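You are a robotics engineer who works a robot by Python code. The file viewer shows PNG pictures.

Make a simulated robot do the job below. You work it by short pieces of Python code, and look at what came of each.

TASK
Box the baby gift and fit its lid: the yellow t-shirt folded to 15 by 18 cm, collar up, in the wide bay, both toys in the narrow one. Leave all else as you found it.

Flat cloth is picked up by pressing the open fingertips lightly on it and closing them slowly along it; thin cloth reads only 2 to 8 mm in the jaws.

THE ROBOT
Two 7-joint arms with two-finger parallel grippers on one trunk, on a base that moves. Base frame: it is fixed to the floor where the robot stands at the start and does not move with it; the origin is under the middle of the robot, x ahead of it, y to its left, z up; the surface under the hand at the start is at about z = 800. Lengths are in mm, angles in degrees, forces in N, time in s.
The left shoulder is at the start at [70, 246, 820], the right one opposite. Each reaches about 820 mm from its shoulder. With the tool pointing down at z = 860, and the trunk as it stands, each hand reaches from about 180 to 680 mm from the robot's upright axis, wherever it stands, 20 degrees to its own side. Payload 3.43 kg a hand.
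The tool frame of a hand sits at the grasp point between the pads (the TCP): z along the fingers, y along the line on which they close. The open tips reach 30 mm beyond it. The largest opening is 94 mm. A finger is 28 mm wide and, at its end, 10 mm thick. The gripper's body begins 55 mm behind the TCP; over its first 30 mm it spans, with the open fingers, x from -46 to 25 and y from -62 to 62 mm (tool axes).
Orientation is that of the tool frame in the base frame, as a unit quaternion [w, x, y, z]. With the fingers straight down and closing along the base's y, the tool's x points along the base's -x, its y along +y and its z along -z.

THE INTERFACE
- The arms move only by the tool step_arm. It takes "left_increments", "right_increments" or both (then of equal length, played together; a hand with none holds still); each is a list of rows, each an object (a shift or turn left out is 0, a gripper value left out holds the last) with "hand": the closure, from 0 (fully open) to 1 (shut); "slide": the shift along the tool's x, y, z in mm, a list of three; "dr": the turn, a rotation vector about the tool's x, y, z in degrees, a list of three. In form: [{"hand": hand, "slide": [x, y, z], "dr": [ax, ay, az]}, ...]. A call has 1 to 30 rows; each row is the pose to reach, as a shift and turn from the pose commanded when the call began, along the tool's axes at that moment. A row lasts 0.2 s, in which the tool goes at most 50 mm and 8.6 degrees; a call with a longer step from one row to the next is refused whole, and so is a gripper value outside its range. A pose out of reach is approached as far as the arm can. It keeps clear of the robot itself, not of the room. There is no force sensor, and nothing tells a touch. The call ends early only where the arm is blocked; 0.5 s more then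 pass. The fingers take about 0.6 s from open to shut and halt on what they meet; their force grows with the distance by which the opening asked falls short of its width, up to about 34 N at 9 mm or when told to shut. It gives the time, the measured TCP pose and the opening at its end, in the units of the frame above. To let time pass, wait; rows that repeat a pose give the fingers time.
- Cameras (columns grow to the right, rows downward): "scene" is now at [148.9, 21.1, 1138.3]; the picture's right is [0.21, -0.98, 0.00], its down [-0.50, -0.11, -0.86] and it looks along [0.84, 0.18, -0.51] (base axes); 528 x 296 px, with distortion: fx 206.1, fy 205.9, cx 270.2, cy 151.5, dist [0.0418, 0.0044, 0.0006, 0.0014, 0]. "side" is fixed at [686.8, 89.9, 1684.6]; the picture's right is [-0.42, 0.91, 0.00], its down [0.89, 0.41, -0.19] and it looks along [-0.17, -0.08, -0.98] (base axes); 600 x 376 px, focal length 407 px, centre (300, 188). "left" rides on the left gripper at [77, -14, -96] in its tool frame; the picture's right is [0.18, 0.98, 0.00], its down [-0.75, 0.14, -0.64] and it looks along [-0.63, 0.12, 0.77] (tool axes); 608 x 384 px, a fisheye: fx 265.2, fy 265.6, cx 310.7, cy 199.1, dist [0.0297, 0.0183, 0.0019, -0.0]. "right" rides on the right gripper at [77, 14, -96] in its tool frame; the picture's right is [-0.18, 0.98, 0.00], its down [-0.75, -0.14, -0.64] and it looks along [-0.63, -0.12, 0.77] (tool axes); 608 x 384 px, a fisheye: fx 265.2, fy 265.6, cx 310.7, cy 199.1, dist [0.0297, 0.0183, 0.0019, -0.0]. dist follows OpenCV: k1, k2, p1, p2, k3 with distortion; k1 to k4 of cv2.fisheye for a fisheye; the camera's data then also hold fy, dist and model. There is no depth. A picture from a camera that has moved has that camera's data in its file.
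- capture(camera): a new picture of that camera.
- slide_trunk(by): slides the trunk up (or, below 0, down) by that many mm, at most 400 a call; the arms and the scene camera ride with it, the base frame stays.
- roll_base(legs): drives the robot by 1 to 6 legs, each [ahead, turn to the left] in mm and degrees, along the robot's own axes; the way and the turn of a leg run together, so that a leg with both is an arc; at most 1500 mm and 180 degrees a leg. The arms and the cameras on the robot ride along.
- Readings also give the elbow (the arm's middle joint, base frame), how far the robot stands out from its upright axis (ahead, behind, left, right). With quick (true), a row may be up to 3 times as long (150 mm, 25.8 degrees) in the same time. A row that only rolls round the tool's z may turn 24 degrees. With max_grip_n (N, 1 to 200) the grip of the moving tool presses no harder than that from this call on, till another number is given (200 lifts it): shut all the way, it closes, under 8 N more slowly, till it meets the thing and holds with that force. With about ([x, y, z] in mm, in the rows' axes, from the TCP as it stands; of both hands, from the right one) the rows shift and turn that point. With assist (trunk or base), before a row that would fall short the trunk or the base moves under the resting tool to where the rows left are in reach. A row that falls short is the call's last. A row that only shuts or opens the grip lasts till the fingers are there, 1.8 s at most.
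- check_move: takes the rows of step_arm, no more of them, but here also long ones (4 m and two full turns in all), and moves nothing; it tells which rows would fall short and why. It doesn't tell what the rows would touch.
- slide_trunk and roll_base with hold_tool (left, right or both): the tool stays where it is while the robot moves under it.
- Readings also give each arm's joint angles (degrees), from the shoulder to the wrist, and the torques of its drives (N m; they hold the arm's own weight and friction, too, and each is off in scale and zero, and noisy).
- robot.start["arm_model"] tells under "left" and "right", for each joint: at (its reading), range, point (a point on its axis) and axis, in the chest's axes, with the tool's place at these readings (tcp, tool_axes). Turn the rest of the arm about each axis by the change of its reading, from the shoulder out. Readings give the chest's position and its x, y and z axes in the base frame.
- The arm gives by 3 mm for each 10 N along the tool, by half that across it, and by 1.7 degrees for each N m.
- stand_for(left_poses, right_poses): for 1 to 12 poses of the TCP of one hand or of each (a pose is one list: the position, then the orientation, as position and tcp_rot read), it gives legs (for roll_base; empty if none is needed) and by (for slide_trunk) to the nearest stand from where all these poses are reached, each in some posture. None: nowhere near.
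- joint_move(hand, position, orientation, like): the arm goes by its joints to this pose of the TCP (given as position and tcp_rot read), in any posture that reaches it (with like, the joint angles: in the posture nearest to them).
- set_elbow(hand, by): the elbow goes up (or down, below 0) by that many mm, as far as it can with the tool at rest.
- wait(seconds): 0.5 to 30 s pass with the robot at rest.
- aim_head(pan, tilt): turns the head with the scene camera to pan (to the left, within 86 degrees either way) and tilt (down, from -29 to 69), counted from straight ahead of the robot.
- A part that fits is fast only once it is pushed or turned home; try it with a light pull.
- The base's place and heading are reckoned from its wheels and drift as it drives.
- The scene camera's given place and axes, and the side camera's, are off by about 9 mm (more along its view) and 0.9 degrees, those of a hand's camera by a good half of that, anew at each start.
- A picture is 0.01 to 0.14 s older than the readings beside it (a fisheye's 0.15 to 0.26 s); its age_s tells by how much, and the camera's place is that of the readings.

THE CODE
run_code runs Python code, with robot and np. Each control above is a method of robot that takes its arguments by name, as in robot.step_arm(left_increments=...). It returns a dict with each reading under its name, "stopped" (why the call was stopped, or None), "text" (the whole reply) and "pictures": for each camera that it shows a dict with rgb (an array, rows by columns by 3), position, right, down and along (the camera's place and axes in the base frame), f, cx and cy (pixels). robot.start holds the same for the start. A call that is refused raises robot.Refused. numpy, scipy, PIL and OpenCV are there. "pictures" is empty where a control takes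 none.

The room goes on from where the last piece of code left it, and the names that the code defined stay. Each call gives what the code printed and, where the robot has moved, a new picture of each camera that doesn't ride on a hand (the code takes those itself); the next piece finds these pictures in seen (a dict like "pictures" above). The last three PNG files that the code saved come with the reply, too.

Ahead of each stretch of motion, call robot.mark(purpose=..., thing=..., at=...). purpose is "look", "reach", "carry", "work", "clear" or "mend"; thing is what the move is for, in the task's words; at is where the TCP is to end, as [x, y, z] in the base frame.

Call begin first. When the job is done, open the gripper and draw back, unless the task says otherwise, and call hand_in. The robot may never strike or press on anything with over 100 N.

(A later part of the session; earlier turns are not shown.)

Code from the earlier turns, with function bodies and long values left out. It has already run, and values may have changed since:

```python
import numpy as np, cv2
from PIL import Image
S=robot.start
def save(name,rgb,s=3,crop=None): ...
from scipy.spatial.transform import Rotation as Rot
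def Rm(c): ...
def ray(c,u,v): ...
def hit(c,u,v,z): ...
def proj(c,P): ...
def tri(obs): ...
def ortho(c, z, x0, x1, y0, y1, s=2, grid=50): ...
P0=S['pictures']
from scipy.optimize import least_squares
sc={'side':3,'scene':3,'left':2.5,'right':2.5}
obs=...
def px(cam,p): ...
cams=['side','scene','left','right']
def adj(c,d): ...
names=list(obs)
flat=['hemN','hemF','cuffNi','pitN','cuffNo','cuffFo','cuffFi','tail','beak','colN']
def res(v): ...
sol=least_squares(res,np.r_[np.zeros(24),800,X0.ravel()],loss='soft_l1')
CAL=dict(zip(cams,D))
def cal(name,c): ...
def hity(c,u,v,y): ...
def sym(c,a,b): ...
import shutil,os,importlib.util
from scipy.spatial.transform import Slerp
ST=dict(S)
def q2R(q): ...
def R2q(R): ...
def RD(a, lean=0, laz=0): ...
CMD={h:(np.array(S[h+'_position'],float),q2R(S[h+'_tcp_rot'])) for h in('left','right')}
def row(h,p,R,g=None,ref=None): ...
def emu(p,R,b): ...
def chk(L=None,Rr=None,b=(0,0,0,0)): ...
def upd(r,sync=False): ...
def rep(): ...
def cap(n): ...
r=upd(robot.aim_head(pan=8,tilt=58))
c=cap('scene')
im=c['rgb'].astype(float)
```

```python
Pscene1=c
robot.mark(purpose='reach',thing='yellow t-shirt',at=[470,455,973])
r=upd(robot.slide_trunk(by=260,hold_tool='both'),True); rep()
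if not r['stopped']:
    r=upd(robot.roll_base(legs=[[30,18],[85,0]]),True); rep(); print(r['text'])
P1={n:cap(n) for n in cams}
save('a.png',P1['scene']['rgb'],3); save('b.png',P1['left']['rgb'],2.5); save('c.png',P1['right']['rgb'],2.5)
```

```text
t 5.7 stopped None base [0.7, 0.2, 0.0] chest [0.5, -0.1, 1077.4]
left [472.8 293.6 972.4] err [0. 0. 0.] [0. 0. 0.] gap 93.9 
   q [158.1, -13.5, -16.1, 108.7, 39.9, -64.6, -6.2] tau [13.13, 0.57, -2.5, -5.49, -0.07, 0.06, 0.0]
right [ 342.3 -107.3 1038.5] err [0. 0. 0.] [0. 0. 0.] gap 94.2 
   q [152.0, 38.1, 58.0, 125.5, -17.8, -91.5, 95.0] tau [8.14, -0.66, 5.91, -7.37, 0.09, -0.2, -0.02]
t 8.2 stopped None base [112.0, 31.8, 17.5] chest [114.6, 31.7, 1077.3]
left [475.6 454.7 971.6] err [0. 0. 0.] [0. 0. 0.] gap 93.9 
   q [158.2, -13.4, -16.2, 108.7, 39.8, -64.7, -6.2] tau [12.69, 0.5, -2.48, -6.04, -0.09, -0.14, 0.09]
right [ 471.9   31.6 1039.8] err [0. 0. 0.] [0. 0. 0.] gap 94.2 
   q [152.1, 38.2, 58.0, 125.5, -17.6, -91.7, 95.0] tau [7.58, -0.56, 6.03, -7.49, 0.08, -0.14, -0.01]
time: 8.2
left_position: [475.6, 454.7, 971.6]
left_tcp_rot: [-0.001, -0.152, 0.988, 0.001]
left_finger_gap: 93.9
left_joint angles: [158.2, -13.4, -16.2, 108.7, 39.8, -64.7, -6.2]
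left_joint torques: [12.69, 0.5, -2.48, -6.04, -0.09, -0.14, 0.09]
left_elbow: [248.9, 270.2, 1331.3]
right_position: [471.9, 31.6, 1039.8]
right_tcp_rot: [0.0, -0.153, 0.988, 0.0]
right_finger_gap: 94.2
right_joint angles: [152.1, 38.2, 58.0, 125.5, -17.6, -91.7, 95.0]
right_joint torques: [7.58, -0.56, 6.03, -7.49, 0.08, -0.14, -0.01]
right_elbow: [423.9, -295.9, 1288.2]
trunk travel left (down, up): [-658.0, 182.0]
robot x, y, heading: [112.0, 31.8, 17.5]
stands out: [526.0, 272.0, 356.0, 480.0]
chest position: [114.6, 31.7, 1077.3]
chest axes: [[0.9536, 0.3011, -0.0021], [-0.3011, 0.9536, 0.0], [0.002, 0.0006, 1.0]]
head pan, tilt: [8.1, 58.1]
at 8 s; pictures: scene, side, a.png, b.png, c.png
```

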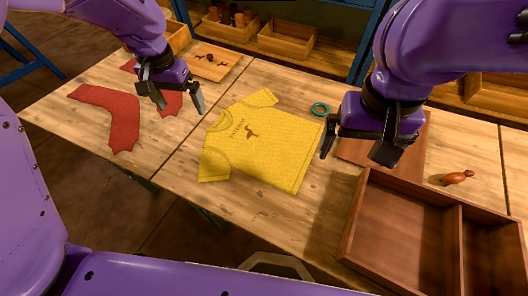

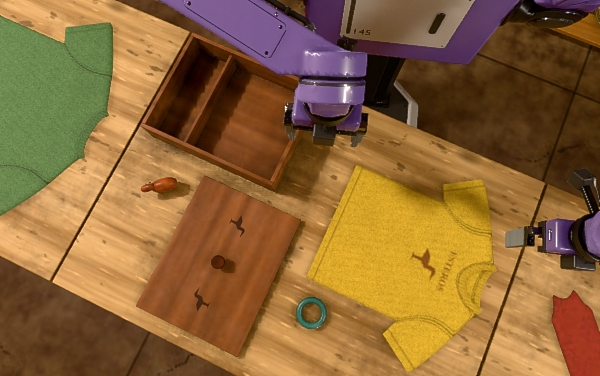

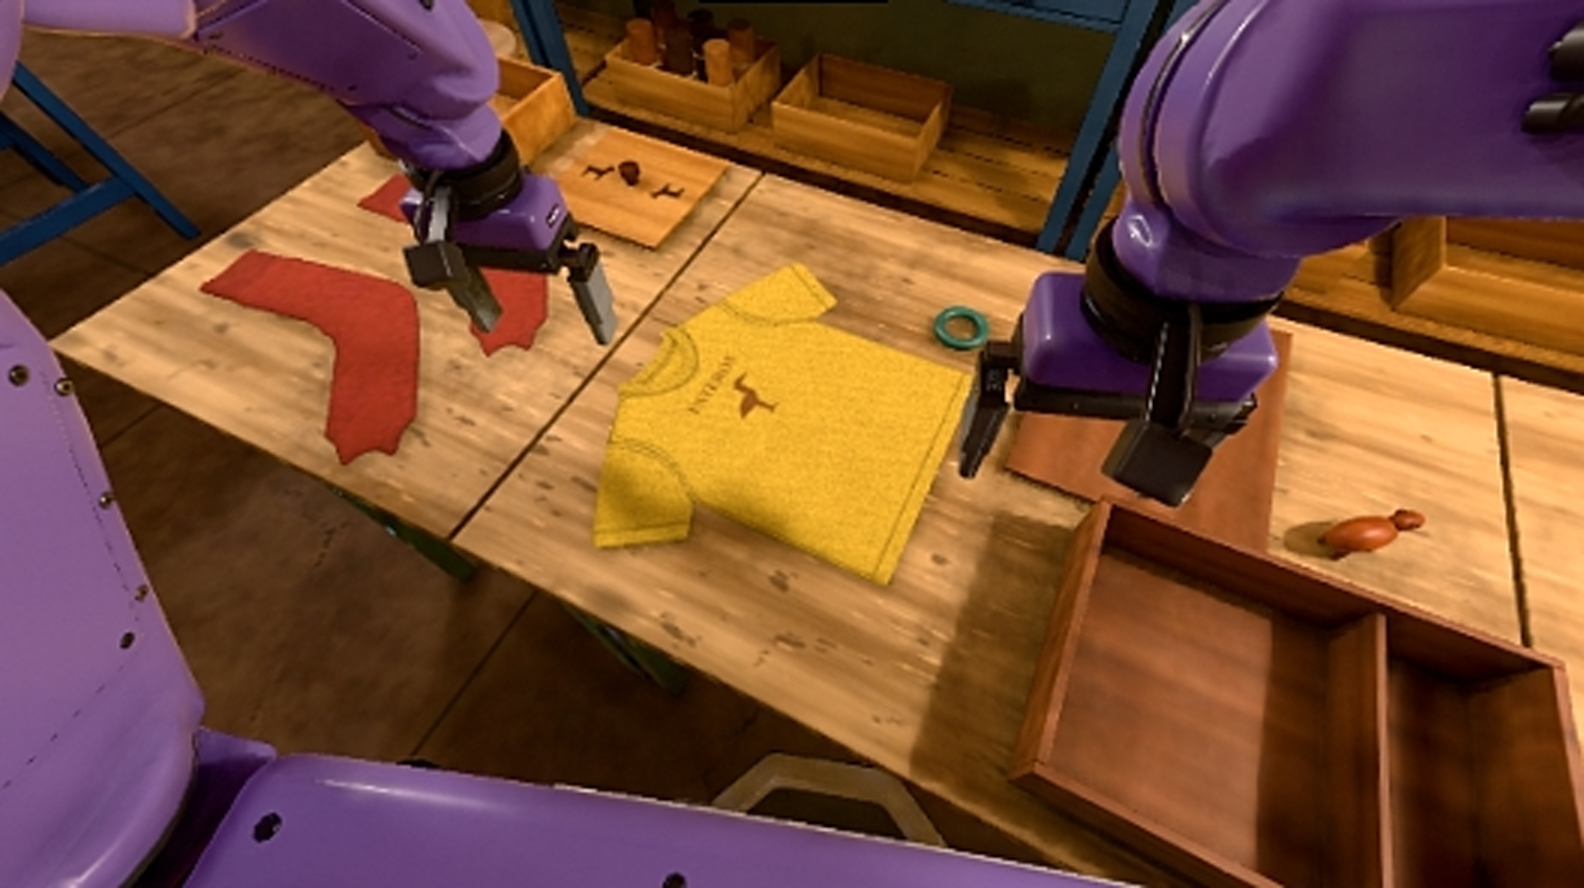

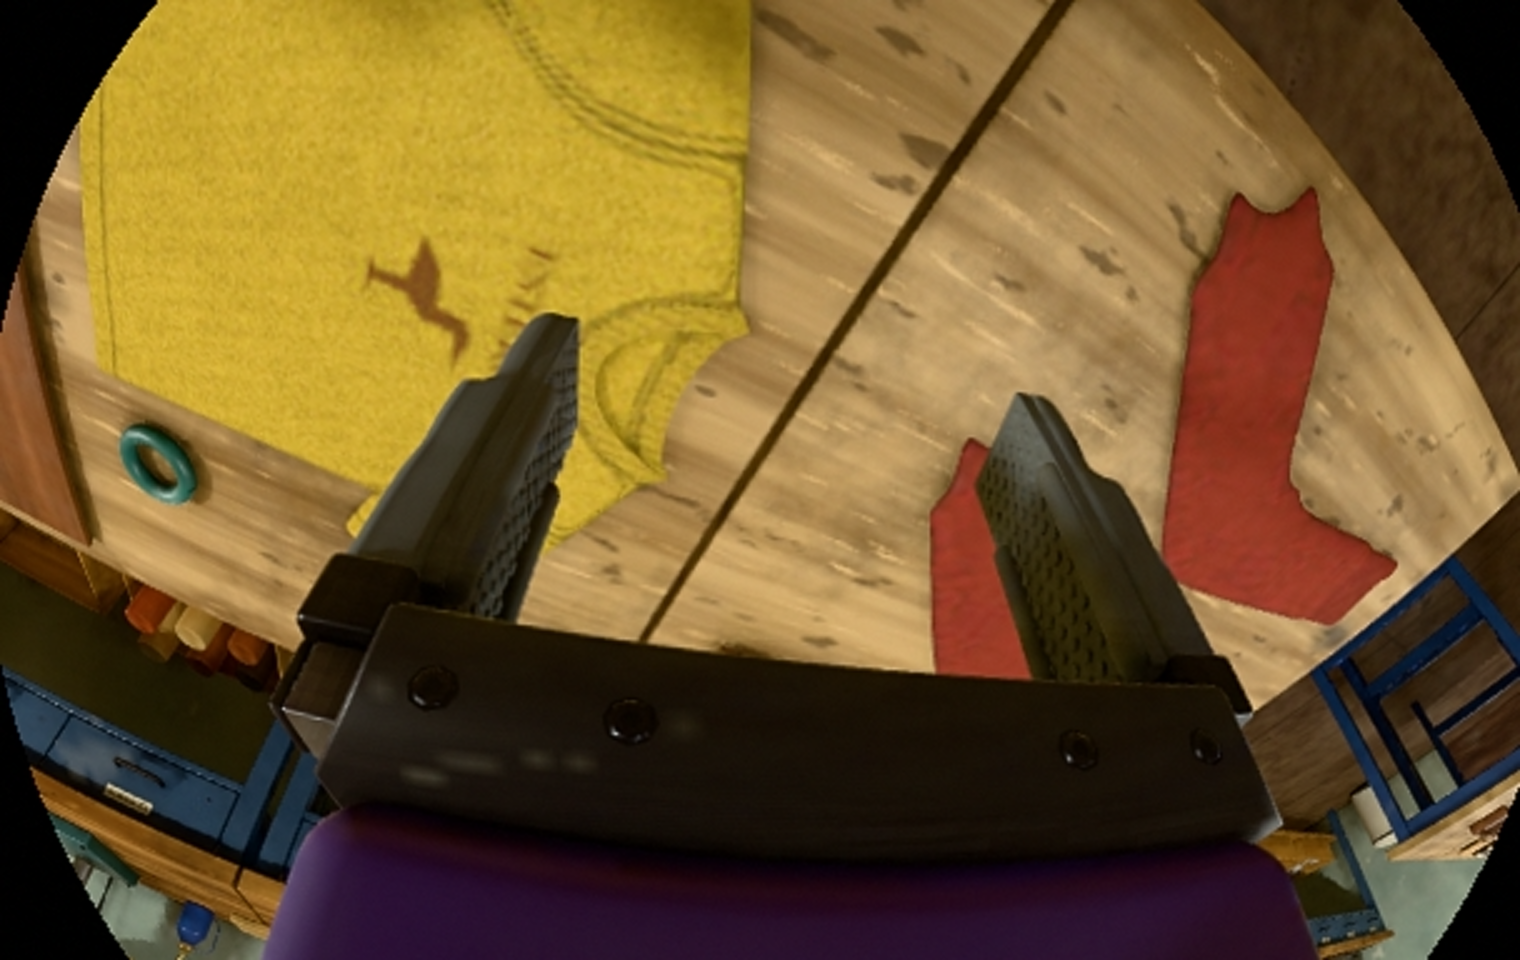

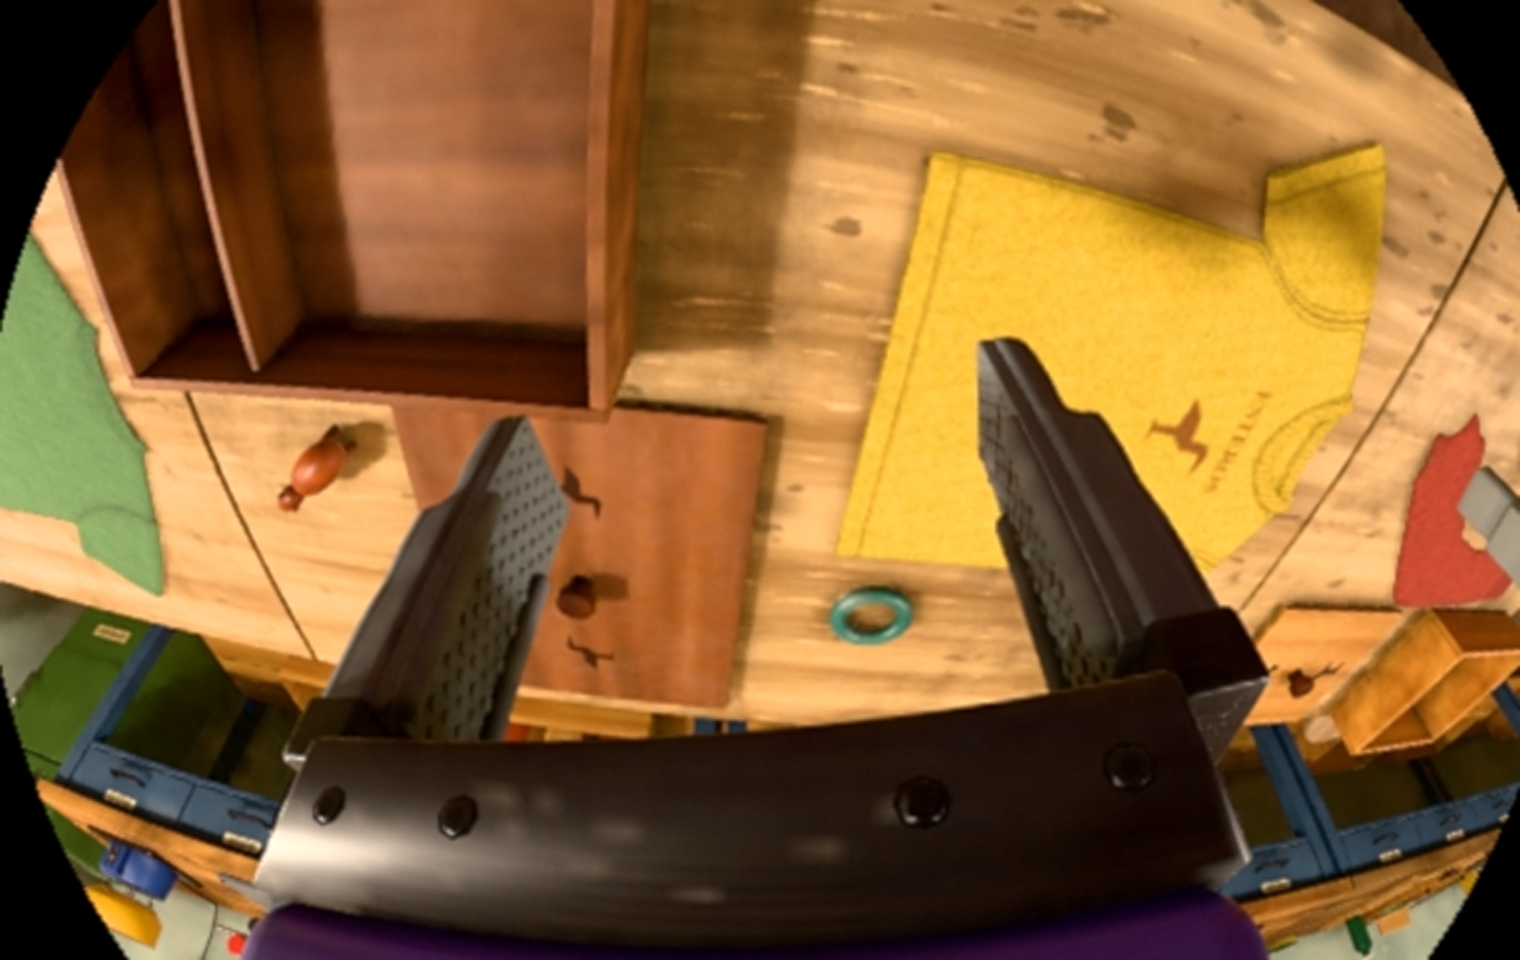

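```python
def uncal(n,c):
    d=CAL[n]; c=dict(c); R=Rot.from_rotvec(np.radians(d[3:])).as_matrix().T@Rm(c)
    c['position']=np.array(c['position'])-R.T@d[:3]; c['right'],c['down'],c['along']=R; return c
views={'side':('side',P0['side'],0),'scene':('scene',P0['scene'],0),'left':('left',P0['left'],0),'right':('right',P0['right'],0),
 'sceneb':('scene',uncal('scene',Pscene1),0),'scene2':('scene',uncal('scene',P1['scene']),1),'left2':('left',uncal('left',P1['left']),1),'right2':('right',uncal('right',P1['right']),1)}
sc.update(sceneb=3,scene2=3,left2=2.5,right2=2.5)
new={'sceneb':dict(hemN=(741,270),hemF=(796,58),cuffNi=(438,277),pitN=(441,242),cuffFi=(601,22),knot=(798,232),tail=(499,146),beak=(492,103),colN=(299,147),bNL=(971,334),bFL=(977,69),bFR=(1515,84),divF=(1315,109),divN=(1441,362),lNL=(853,128),ring=(765,19),bNLb=(946,421),head=(1302,50)),
'scene2':dict(hemN=(888,586),cuffNi=(689,539),cuffNo=(595,547),cuffFo=(802,263),cuffFi=(836,303),knot=(936,558),tail=(741,418),beak=(745,373),colN=(619,387),bNL=(1027,770),bFL=(1101,498),bFR=(1562,661),divF=(1380,616),lNL=(1005,467),ring=(961,327),head=(1409,520),body=(1362,533)),
'left2':dict(hemF=(100,369),tail=(424,236),beak=(453,366),colN=(749,333),ring=(158,463),cuffFi=(346,526),lFL=(88,543)),
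'right2':dict(hemN=(931,152),hemF=(837,553),cuffNi=(1267,178),pitN=(1264,244),cuffNo=(1381,144),knot=(846,226),tail=(1198,400),beak=(1194,473),colN=(1351,411),bFL=(607,420),bFR=(130,386),divF=(255,371),lNL=(767,421),lFL=(727,707),knob=(574,600),ring=(871,615),head=(289,498),body=(318,465))}
for v,d in new.items():
    for k,p in d.items(): obs[k][v]=p
def moved(c,o):
    c=dict(c); Rz=Rot.from_euler('z',o[2],degrees=True).as_matrix()
    c['position']=Rz@np.array(c['position'])+[o[0],o[1],0]
    for k in('right','down','along'): c[k]=Rz@np.array(c[k])
    return c
vn=list(views)
def res2(v):
    D=v[:24].reshape(4,6); zt=v[24]; o=v[25:28]; E=v[28:28+6*len(vn)].reshape(-1,6); X=v[28+6*len(vn):].reshape(-1,3); r=[]
    C={}
    for i,n in enumerate(vn):
        cn,c,st=views[n]; c=adj(c,D[cams.index(cn)]+E[i]); C[n]=c if st==1 else moved(c,o)
    for n in vn:
        ks=[j for j,k in enumerate(names) if n in obs[k]]
        r+=list(((proj(C[n],X[ks])-np.array([px(n,obs[names[j]][n]) for j in ks]))/0.6).ravel())
    for j,k in enumerate(names):
        if k in flat: r.append((X[j,2]-zt-4)/1.5)
        if k in ('knot','bFLb','bNLb'): r.append((X[j,2]-zt)/1.0)
    ix=names.index
    for a in ['bFL','bNR','bFR']: r.append((X[ix(a),2]-X[ix('bNL'),2])/0.5)
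    for a in ['lFL','lFR']: r.append((X[ix(a),2]-X[ix('lNL'),2])/0.5)
    for i,c in enumerate(cams):
        s=1 if i<2 else .55
        r+=list(D[i,:3]/(np.array([4.5,4.5,7])*s))+list(D[i,3:]/(0.55*s))
    r+=list((E/[1,1,1,.15,.15,.15]).ravel())
    r+=[(zt-800)/5,o[0]/4,o[1]/4,o[2]/.7]
    return np.array(r)
s2=least_squares(res2,np.r_[sol.x[:25],np.zeros(3+6*len(vn)),sol.x[25:]],loss='soft_l1')
D=s2.x[:24].reshape(4,6); print(D.round(2),'zt',s2.x[24],'odo',s2.x[25:28],np.sqrt(np.mean(s2.fun**2)))
print(s2.x[28:28+6*len(vn)].reshape(-1,6).round(2))
W=dict(zip(names,s2.x[28+6*len(vn):].reshape(-1,3)))
for k in names: print(k,W[k].round(1))
CAL=dict(zip(cams,D)); ODO=s2.x[25:28].copy()
def cap(n):
    c=cal(n,robot.capture(camera=n)['pictures'][n])
    return moved(c,ODO) if n=='side' else c
Image.fromarray(ortho(cap('side'),806,300,850,0,550,2.4)).save('a.png')
```

```text
[[ 1.55  2.1   0.34  0.07  0.41 -0.27]
 [-0.74  2.84  2.32  0.06  0.17 -0.43]
 [-2.64  0.81  0.64 -0.09 -0.04  0.03]
 [ 0.4  -5.61  1.17  0.05 -0.05  0.31]] zt 801.588339549978 odo [ 1.26530705  0.13314505 -0.17355226] 0.770452097595456
[[ 0.07  0.09  0.01  0.    0.02 -0.02]
 [-0.31 -0.32  0.8   0.01 -0.04 -0.02]
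 [-0.29 -0.38 -0.06 -0.12 -0.01 -0.09]
 [-0.25  0.41  1.87 -0.   -0.05  0.08]
 [-0.38  2.12 -0.81  0.07  0.06 -0.04]
 [ 0.79 -0.54  0.05 -0.09 -0.    0.04]
 [-0.02  0.55  0.1   0.08  0.    0.1 ]
 [ 0.32 -1.14 -1.36  0.01  0.04 -0.02]]
hemN [437.6 104.5 803.3]
hemF [705.3 104.8 805.8]
cuffNi [400.5 295.3 806.2]
pitN [436.4 310.9 805.8]
cuffNo [355.  369.4 805.1]
cuffFo [791.2 366.  805.3]
cuffFi [744.8 294.2 806.3]
knot [483.   70.8 801.5]
tail [543.9 314.7 806.5]
beak [602.1 343.1 805.6]
colN [526.1 463.3 803.4]
bNL [333.1 -34.1 873. ]
bFL [567.7 -35.5 873. ]
bNR [ 331.5 -341.4  873. ]
bFR [ 566.5 -343.6  873.1]
divF [ 558.1 -245.7  861.5]
divN [ 342.5 -239.8  866.2]
lNL [601.4  44.3 808.8]
lFL [908.   42.3 808.7]
lFR [ 907.  -194.1  808.8]
knob [754.3 -75.6 829.6]
ring [768.  143.8 805.7]
head [ 678.8 -282.1  837.2]
body [ 654.9 -254.6  828.3]
bFLb [567.7 -34.6 801.9]
bNLb [333.  -35.2 801.7]
at 8 s; pictures: a.png
```

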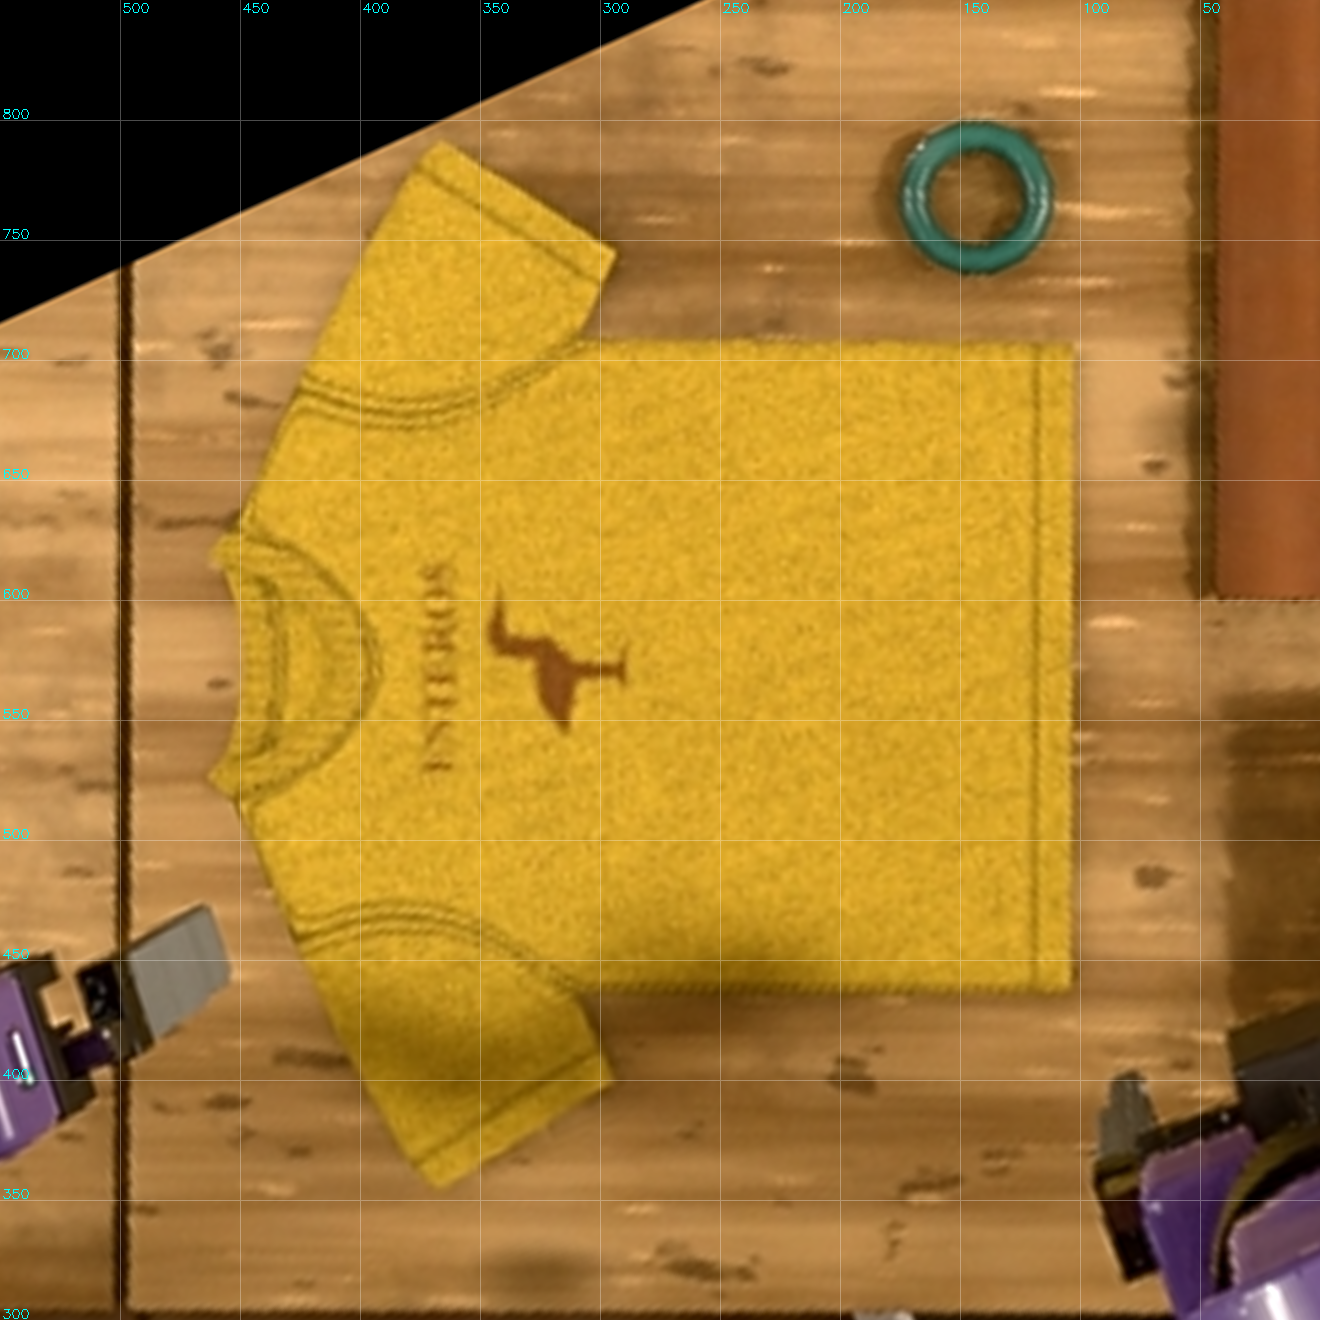

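```python
from scipy.interpolate import PchipInterpolator
from scipy.spatial.transform import RotationSpline
GAP={'left':94.,'right':94.}
def plan(way,v=150,w=32,ease=True,n=None):
    """way: {hand:[(pos,R,gap or None),...]}; equal counts. Returns per hand list of (pos,R,gap)"""
    K={}
    for h,ws in way.items():
        ps=[CMD[h][0]];Rs=[CMD[h][1]];gs=[GAP[h]]
        for p,R,g in ws:
            ps.append(np.array(p,float));Rs.append(Rs[-1] if R is None else R);gs.append(gs[-1] if g is None else g)
        K[h]=(np.array(ps),Rot.from_matrix(np.array(Rs)),np.array(gs,float))
    m=len(next(iter(K.values()))[0]); dt=np.full(m-1,0.05)
    for ps,Rs,gs in K.values():
        dt=np.maximum(dt,np.linalg.norm(np.diff(ps,axis=0),axis=1)/v)
        dt=np.maximum(dt,np.degrees((Rs[1:]*Rs[:-1].inv()).magnitude())/w)
        dt=np.maximum(dt,abs(np.diff(gs))/120)
    T=np.r_[0,np.cumsum(dt)]
    N=n or max(1,int(np.ceil(T[-1]/0.2))+(1 if ease else 0))
    wt=np.ones(N)
    if ease and N>2: wt[0]=.55; wt[-1]=.45
    ts=np.minimum(np.cumsum(wt)/wt.sum()*T[-1],T[-1]); out={}
    for h,(ps,Rs,gs) in K.items():
        P=PchipInterpolator(T,ps)(ts); Rr=Slerp(T,Rs)(ts).as_matrix(); G=np.interp(ts,T,gs)
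        out[h]=list(zip(P,Rr,G))
    return out
def rows_of(tr,i0=0,i1=None):
    return {h+'_increments':[row(h,p,R,1-g/94) for p,R,g in t[i0:i1]] for h,t in tr.items()}
def run(tr,check=True,**kw):
    N=len(next(iter(tr.values())))
    for i in range(0,N,30):
        rows=rows_of(tr,i,i+30)
        if check:
            t=robot.check_move(**rows)['text']
            if 'every row is in reach' not in t: print('NOT RUN',t); return False
        r=upd(robot.step_arm(**rows,**kw))
        if r['stopped'] or 'short' in r['text']:
            print('STOP',r['text']); upd(r,True); return False
        for h,t in tr.items():
            p,R,g=t[min(i+30,N)-1]; CMD[h]=(np.array(p),R); GAP[h]=g
    return True
def go(L=None,R=None,v=150,w=32,ease=True,n=None,**kw):
    way={}
    if L: way['left']=L
    if R: way['right']=R
    ok=run(plan(way,v,w,ease,n),**kw); rep(); return ok
def hands(s=2.5):
    C={n:cap(n) for n in cams}
    save('l.png',C['left']['rgb'],s); save('r.png',C['right']['rgb'],s); return C
robot.mark(purpose='reach',thing='yellow t-shirt, near fold line',at=[494,410,834])
go(L=[((492,416,885),RD(105),80),((494,410,848),RD(90),76)],R=[((492,112,900),RD(258),80),((494,120,848),RD(270),76)])
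C=hands(); save('a.png',C['scene']['rgb'],3)
```

```text
t 12.7 stopped None base [111.8, 31.7, 17.5] chest [113.0, 32.1, 1079.2]
left [491.9 408.3 848. ] err [-2.1 -1.7  0. ] [-0.2 -0.2  0. ] gap 75.9 
   q [144.5, 5.6, 3.2, 110.2, -0.5, -40.3, -88.8] tau [13.9, 0.32, 0.9, -4.85, -0.02, -0.05, 0.06]
right [490.5 121.2 847.5] err [-3.5  1.2 -0.5] [-0.  -0.3  0. ] gap 76.5 
   q [110.0, 23.3, 64.7, 114.8, -57.1, -79.8, 35.7] tau [11.55, 1.22, 8.42, -2.31, 0.01, -0.05, 0.05]
at 13 s; pictures: scene, side, l.png, r.png, a.png
```

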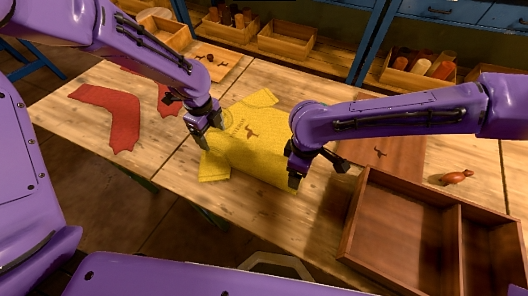

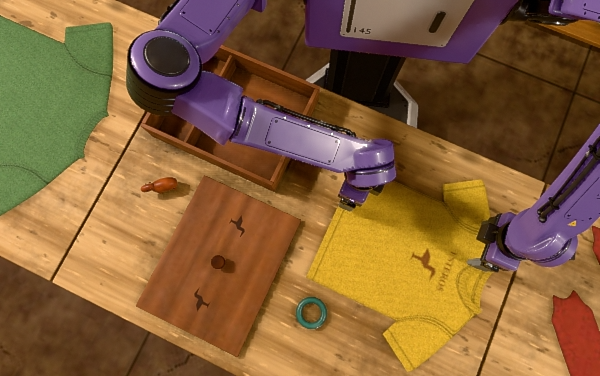

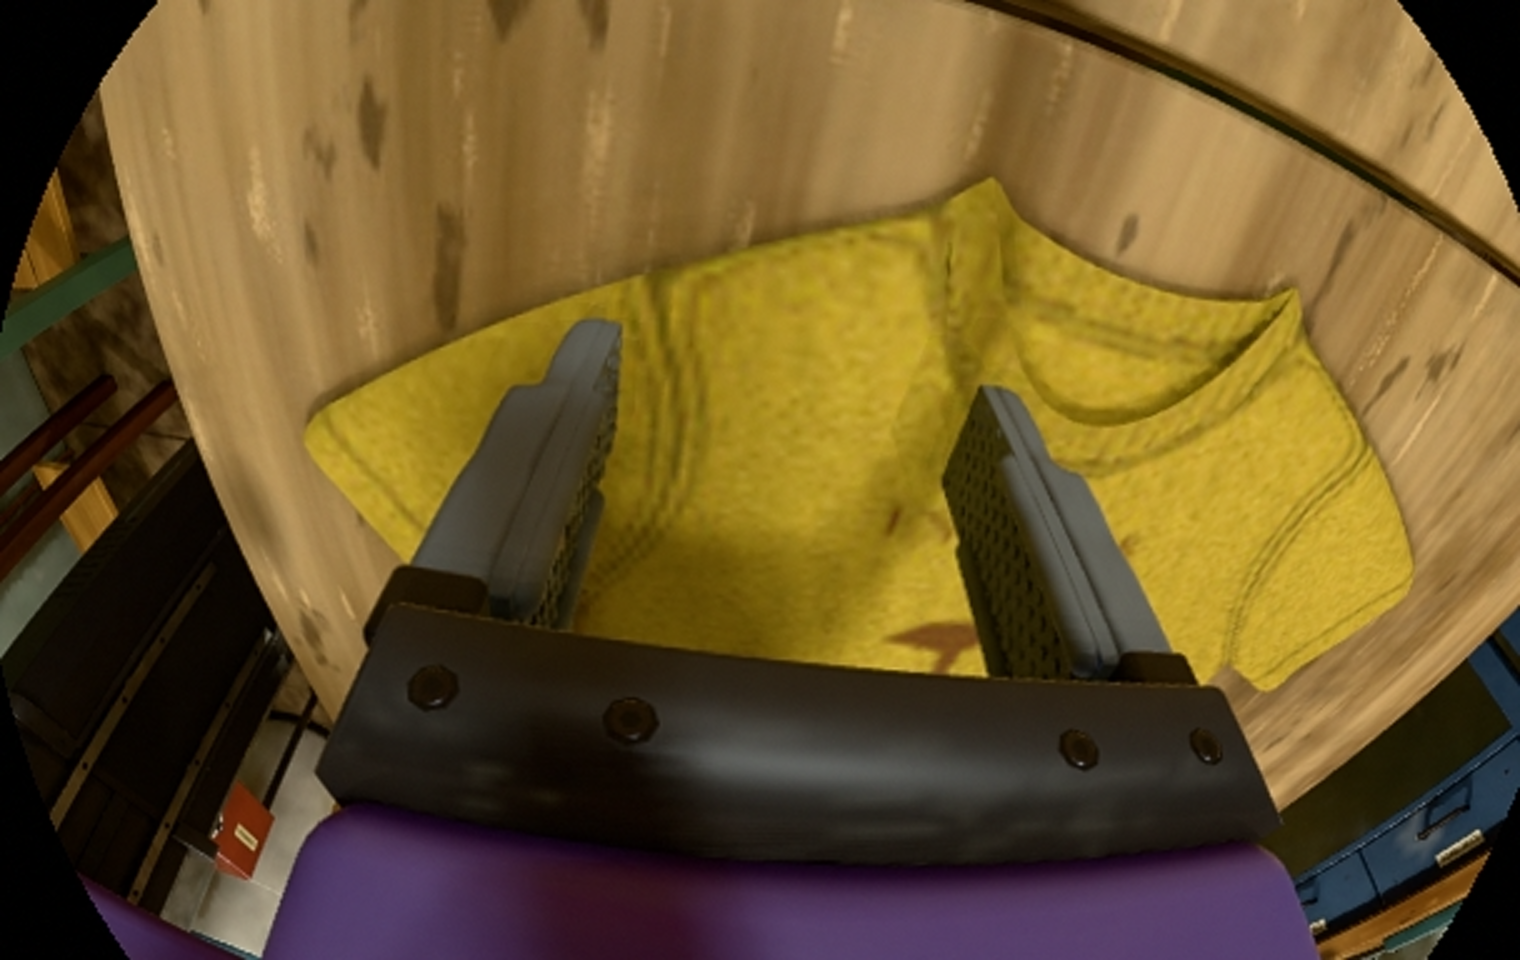

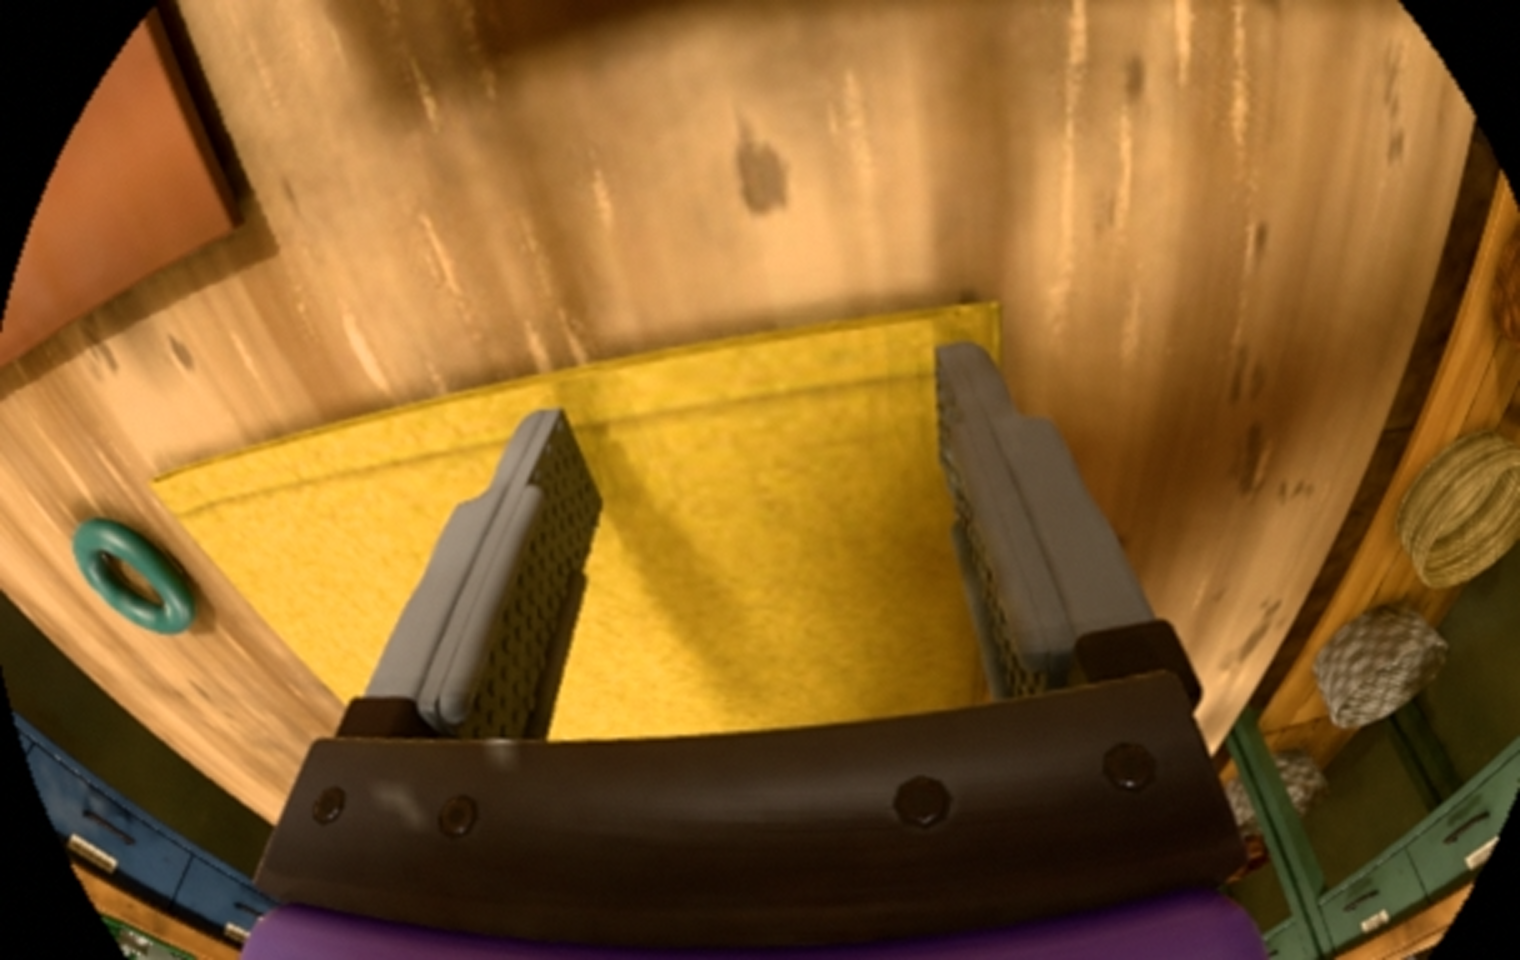

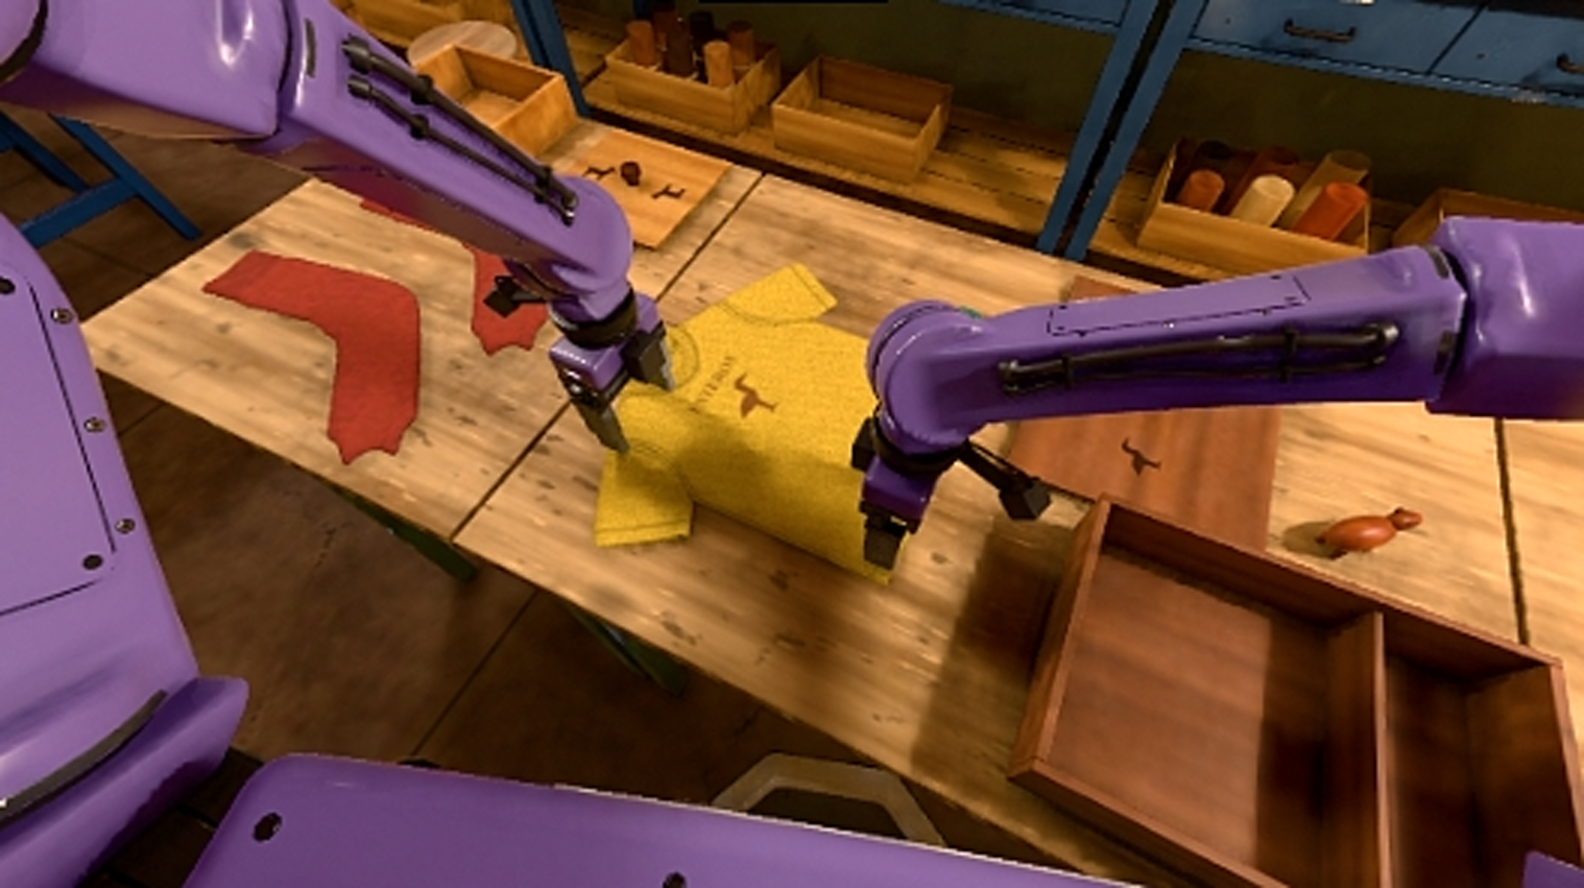

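```python
upd(ST,True)
def intool(h,c,uv,z=30):
    p=np.array(ST[h+'_position']);R=q2R(ST[h+'_tcp_rot']); o=R.T@(c['position']-p); d=R.T@ray(c,*uv); return (o+d*(z-o[2])/d[2]).round(1)
for p in [(621,322),(980,385),(945,482)]: print('L',intool('left',C['left'],px('left',p)))
for p in [(936,347),(562,408),(602,505)]: print('R',intool('right',C['right'],px('right',p)))
for k,p in dict(colN=(993,177),colF=(1298,289),cuffNo=(304,436)).items(): print(k,hit(C['left'],*px('left',p),804).round(1))
for k,p,z in [('hemN',(999,302),804),('hemF',(151,483),804),('knot',(762,176),801),('lNL',(233,229),809),('ring',(134,575),807)]: print(k,hit(C['right'],*px('right',p),z).round(1),W[k].round(1))
print(tri([(C['right'],*px('right',(762,176))),(cal('left',P0['left']),*px('left',(296,194)))]))
print(tri([(C['right'],*px('right',(999,302))),(cal('left',P0['left']),*px('left',(349,93)))]))
```

```text
L [ 12.2 -39.3  30. ]
L [11.7 40.6 30. ]
L [-16.4  41.8  30. ]
R [12.7 34.3 30. ]
R [ 12.8 -48.4  30. ]
R [-16.1 -48.9  30. ]
colN [524.9 463.  804. ]
colF [618.2 463.  804. ]
cuffNo [352.8 365.8 804. ]
hemN [439.  106.2 804. ] [437.6 104.5 803.3]
hemF [719.2 107.8 804. ] [705.3 104.8 805.8]
knot [486.5  71.3 801. ] [483.   70.8 801.5]
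lNL [610.4  45.1 809. ] [601.4  44.3 808.8]
ring [777.8 145.8 807. ] [768.  143.8 805.7]
(array([484.8,  71.1, 800.2]), [1.7, 1.7])
(array([437.9, 106.3, 803.2]), [0.9, 0.9])
at 13 s; pictures: none, as the robot has not moved
```

```python
views['left3']=('left',uncal('left',C['left']),1); views['right3']=('right',uncal('right',C['right']),1); sc.update(left3=2.5,right3=2.5)
for k,p in dict(colN=(993,177),cuffNo=(304,436)).items(): obs[k]['left3']=p
for k,p in dict(hemN=(999,302),hemF=(151,483),knot=(762,176),lNL=(233,229),ring=(134,575)).items(): obs[k]['right3']=p
vn=list(views); nv=len(vn)
TP={h:(np.array(ST[h+'_position']),q2R(ST[h+'_tcp_rot']),ST[h+'_finger_gap']) for h in('left','right')}
fo={'left':[(621,322),(980,385),(945,482),(432,688),(630,721),(1078,749),(1206,746)],'right':[(562,408),(936,347),(602,505),(328,806),(457,817),(922,802),(1129,767)]}
def res3(v):
    g=v[-7:]; r=list(res2(v[:-7])); D=v[:24].reshape(4,6)
    a,e,xs,y1,z1,y2,z2=g
    for h in('left','right'):
        p,R,gap=TP[h]; hw=gap/2+e; s=1 if h=='left' else -1
        T=np.array([[a,-hw,30],[a,hw,30],[-a,s*hw,30],[xs,-y1,z1],[xs,-y2,z2],[xs,y2,z2],[xs,y1,z1]])
        if h=='right': T[3:,1]=[-y1,-y2,y2,y1]
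        c=adj(views[h+'3'][1],D[cams.index(h)])
        d=(proj(c,p+T@R.T)-np.array([px(h,q) for q in fo[h]]))/0.7
        d[3:]/=SCW
        r+=list(d.ravel())
    r+=[(a-13.5)/1,(e-1)/1.5,(xs-15)/20,(y1-40)/30,(z1+62)/20,(y2-20)/30,(z2+62)/20]
    return np.array(r)
for SCW in (1e3,1):
    v0=np.r_[s2.x[:28],np.zeros(6*nv),np.array([W[k] for k in names]).ravel(),14,1,15,40,-62,20,-62]
    s3=least_squares(res3,v0,loss='soft_l1')
    D=s3.x[:24].reshape(4,6); print(D.round(2),'zt',s3.x[24],'odo',s3.x[25:28],np.sqrt(np.mean(s3.fun**2)),s3.x[-7:].round(1)); print(s3.fun[-35:-7].round(1))
    W3=dict(zip(names,s3.x[28+6*nv:-7].reshape(-1,3)))
    print({k:W3[k].round(1).tolist() for k in names})
    if SCW>1: keep=s3
```

```text
[[ 2.97  2.36 10.91  0.05  0.28 -0.32]
 [-3.68  3.91  8.36  0.04  0.14 -0.39]
 [-2.9  -1.21  2.73 -0.17  0.    0.02]
 [ 6.81 -8.81  6.41  0.16 -0.02  0.32]] zt 801.1989160870262 odo [ 0.167542    0.82444635 -0.16732555] 0.7851064485299958 [ 13.7   1.2  15.2  40.3 -62.   20.4 -61.9]
[-0.1  0.6  0.9 -0.3 -1.6 -0.6  0.   0.   0.   0.  -0.   0.  -0.   0.
 -0.2  0.1  0.5 -0.2  0.9 -0.3  0.   0.   0.   0.  -0.   0.  -0.   0. ]
{'hemN': [435.8, 107.4, 803.4], 'hemF': [700.7, 107.9, 805.4], 'cuffNi': [399.5, 295.9, 805.6], 'pitN': [435.1, 311.4, 805.2], 'cuffNo': [354.9, 368.7, 804.6], 'cuffFo': [786.0, 366.1, 804.9], 'cuffFi': [740.0, 295.1, 805.9], 'knot': [481.0, 74.0, 801.3], 'tail': [541.4, 315.4, 805.9], 'beak': [599.0, 343.5, 805.1], 'colN': [524.1, 463.0, 802.0], 'bNL': [332.8, -29.2, 872.2], 'bFL': [564.5, -30.5, 872.2], 'bNR': [331.2, -332.4, 872.2], 'bFR': [563.7, -335.3, 872.3], 'divF': [555.1, -238.2, 861.0], 'divN': [342.0, -232.0, 865.7], 'lNL': [598.0, 48.6, 809.2], 'lFL': [900.7, 46.0, 809.1], 'lFR': [899.4, -187.3, 809.3], 'knob': [749.0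, -70.3, 829.3], 'ring': [762.9, 146.2, 805.3], 'head': [674.2, -274.1, 837.3], 'body': [650.6, -247.0, 828.4], 'bFLb': [564.7, -30.1, 801.7], 'bNLb': [333.0, -30.4, 801.4]}
[[ 2.83  2.46 10.86  0.05  0.26 -0.33]
 [-3.79  3.9   8.3   0.05  0.15 -0.42]
 [-3.18 -1.75  2.4   0.   -0.08 -0.08]
 [ 6.8  -8.53  6.3   0.08 -0.03  0.3 ]] zt 801.1482195161005 odo [ 0.18458358  0.72426788 -0.15832317] 0.7887271912839084 [ 13.7   1.3  24.8  39.3 -64.6  21.6 -64.5]
[-0.1  1.2  0.9  0.  -1.6 -0.5  0.1 -0.3 -0.2 -0.4  0.2  0.2  0.1  0.3
 -0.3 -0.1  0.4 -0.5  0.8 -0.4  0.3  0.1  0.1  0.  -0.3  0.1  0.2  0.1]
{'hemN': [435.8, 107.6, 803.4], 'hemF': [700.7, 108.0, 805.2], 'cuffNi': [399.4, 296.0, 805.8], 'pitN': [435.0, 311.5, 805.3], 'cuffNo': [354.9, 369.0, 804.6], 'cuffFo': [786.1, 366.2, 804.8], 'cuffFi': [740.1, 295.2, 806.0], 'knot': [480.9, 74.1, 801.2], 'tail': [541.4, 315.5, 805.9], 'beak': [599.0, 343.6, 805.1], 'colN': [524.2, 463.2, 802.0], 'bNL': [332.7, -29.2, 872.1], 'bFL': [564.4, -30.5, 872.0], 'bNR': [331.1, -332.4, 872.0], 'bFR': [563.5, -335.2, 872.2], 'divF': [555.0, -238.2, 860.8], 'divN': [342.0, -232.0, 865.5], 'lNL': [598.1, 48.7, 809.0], 'lFL': [900.6, 46.1, 808.9], 'lFR': [899.4, -187.3, 809.1], 'knob': [748.9, -70.3, 829.2], 'ring': [762.9, 146.3, 805.1], 'head': [674.1, -274.1, 837.0], 'body': [650.5, -247.0, 828.1], 'bFLb': [564.6, -29.9, 801.5], 'bNLb': [332.9, -30.3, 801.3]}
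at 13 s; pictures: none, as the robot has not moved
```

```python
CAL=dict(zip(cams,D)); ODO=s3.x[25:28].copy(); W=W3
AM=S['arm_model']
def fk(h,q):
    m=AM[h]; T=np.eye(4); pts=[];axs=[]
    for i in range(7):
        a=np.array(m['axis'][i]);a=a/np.linalg.norm(a);p=np.array(m['point'][i])
        pts.append(T[:3,:3]@p+T[:3,3]);axs.append(T[:3,:3]@a)
        R=Rot.from_rotvec(a*np.radians(q[i]-m['at'][i])).as_matrix(); M=np.eye(4);M[:3,:3]=R;M[:3,3]=p-R@p; T=T@M
    return T[:3,:3]@np.array(m['tcp'])+T[:3,3],T[:3,:3]@np.array(m['tool_axes']).T,np.array(pts),np.array(axs)
def force(h,tau0):
    p,R,pts,axs=fk(h,ST[h+'_joint angles']); J=np.cross(axs,(p-pts)/1000)
    dt=np.array(ST[h+'_joint torques'])-tau0; w=np.array([1,1,1,1,4,4,4])
    F=np.linalg.lstsq(J*w[:,None],-dt*w,rcond=None)[0]
    return (np.array(ST['chest axes']).T@F).round(1), round(float(-(J[:,2]*w)@(dt*w)/((J[:,2]*w)@(J[:,2]*w))),1)
def tare():
    global TAU; TAU={h:np.array(ST[h+'_joint torques']) for h in('left','right')}
def forces(): print('F',{h:force(h,TAU[h]) for h in TAU})
tare()
go(L=[((490.5,409,833),RD(90),76)],R=[((490.5,122,833),RD(270),76)],v=30); forces()
C=hands()
```

```text
t 14.0 stopped None base [111.8, 31.7, 17.5] chest [112.9, 32.0, 1079.2]
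left [491.2 409.7 835.1] err [0.7 0.7 2.1] [0.2 0.1 0.2] gap 75.9 
   q [142.3, 5.0, 3.0, 109.8, -1.3, -38.4, -88.9] tau [14.09, -0.98, 1.0, -4.21, -0.12, 0.05, 0.01]
right [490.8 121.6 833.8] err [ 0.3 -0.4  0.8] [-0.3  0.2  0. ] gap 76.5 
   q [108.7, 22.7, 63.6, 114.2, -58.6, -78.5, 35.2] tau [11.03, 0.43, 8.15, -2.23, -0.04, 0.07, 0.0]
F {'left': (array([-0.2,  0.1,  0.4]), 0.2), 'right': (array([ 0.1, -1.1,  2.1]), 1.5)}
at 14 s; pictures: scene, side, l.png, r.png
```

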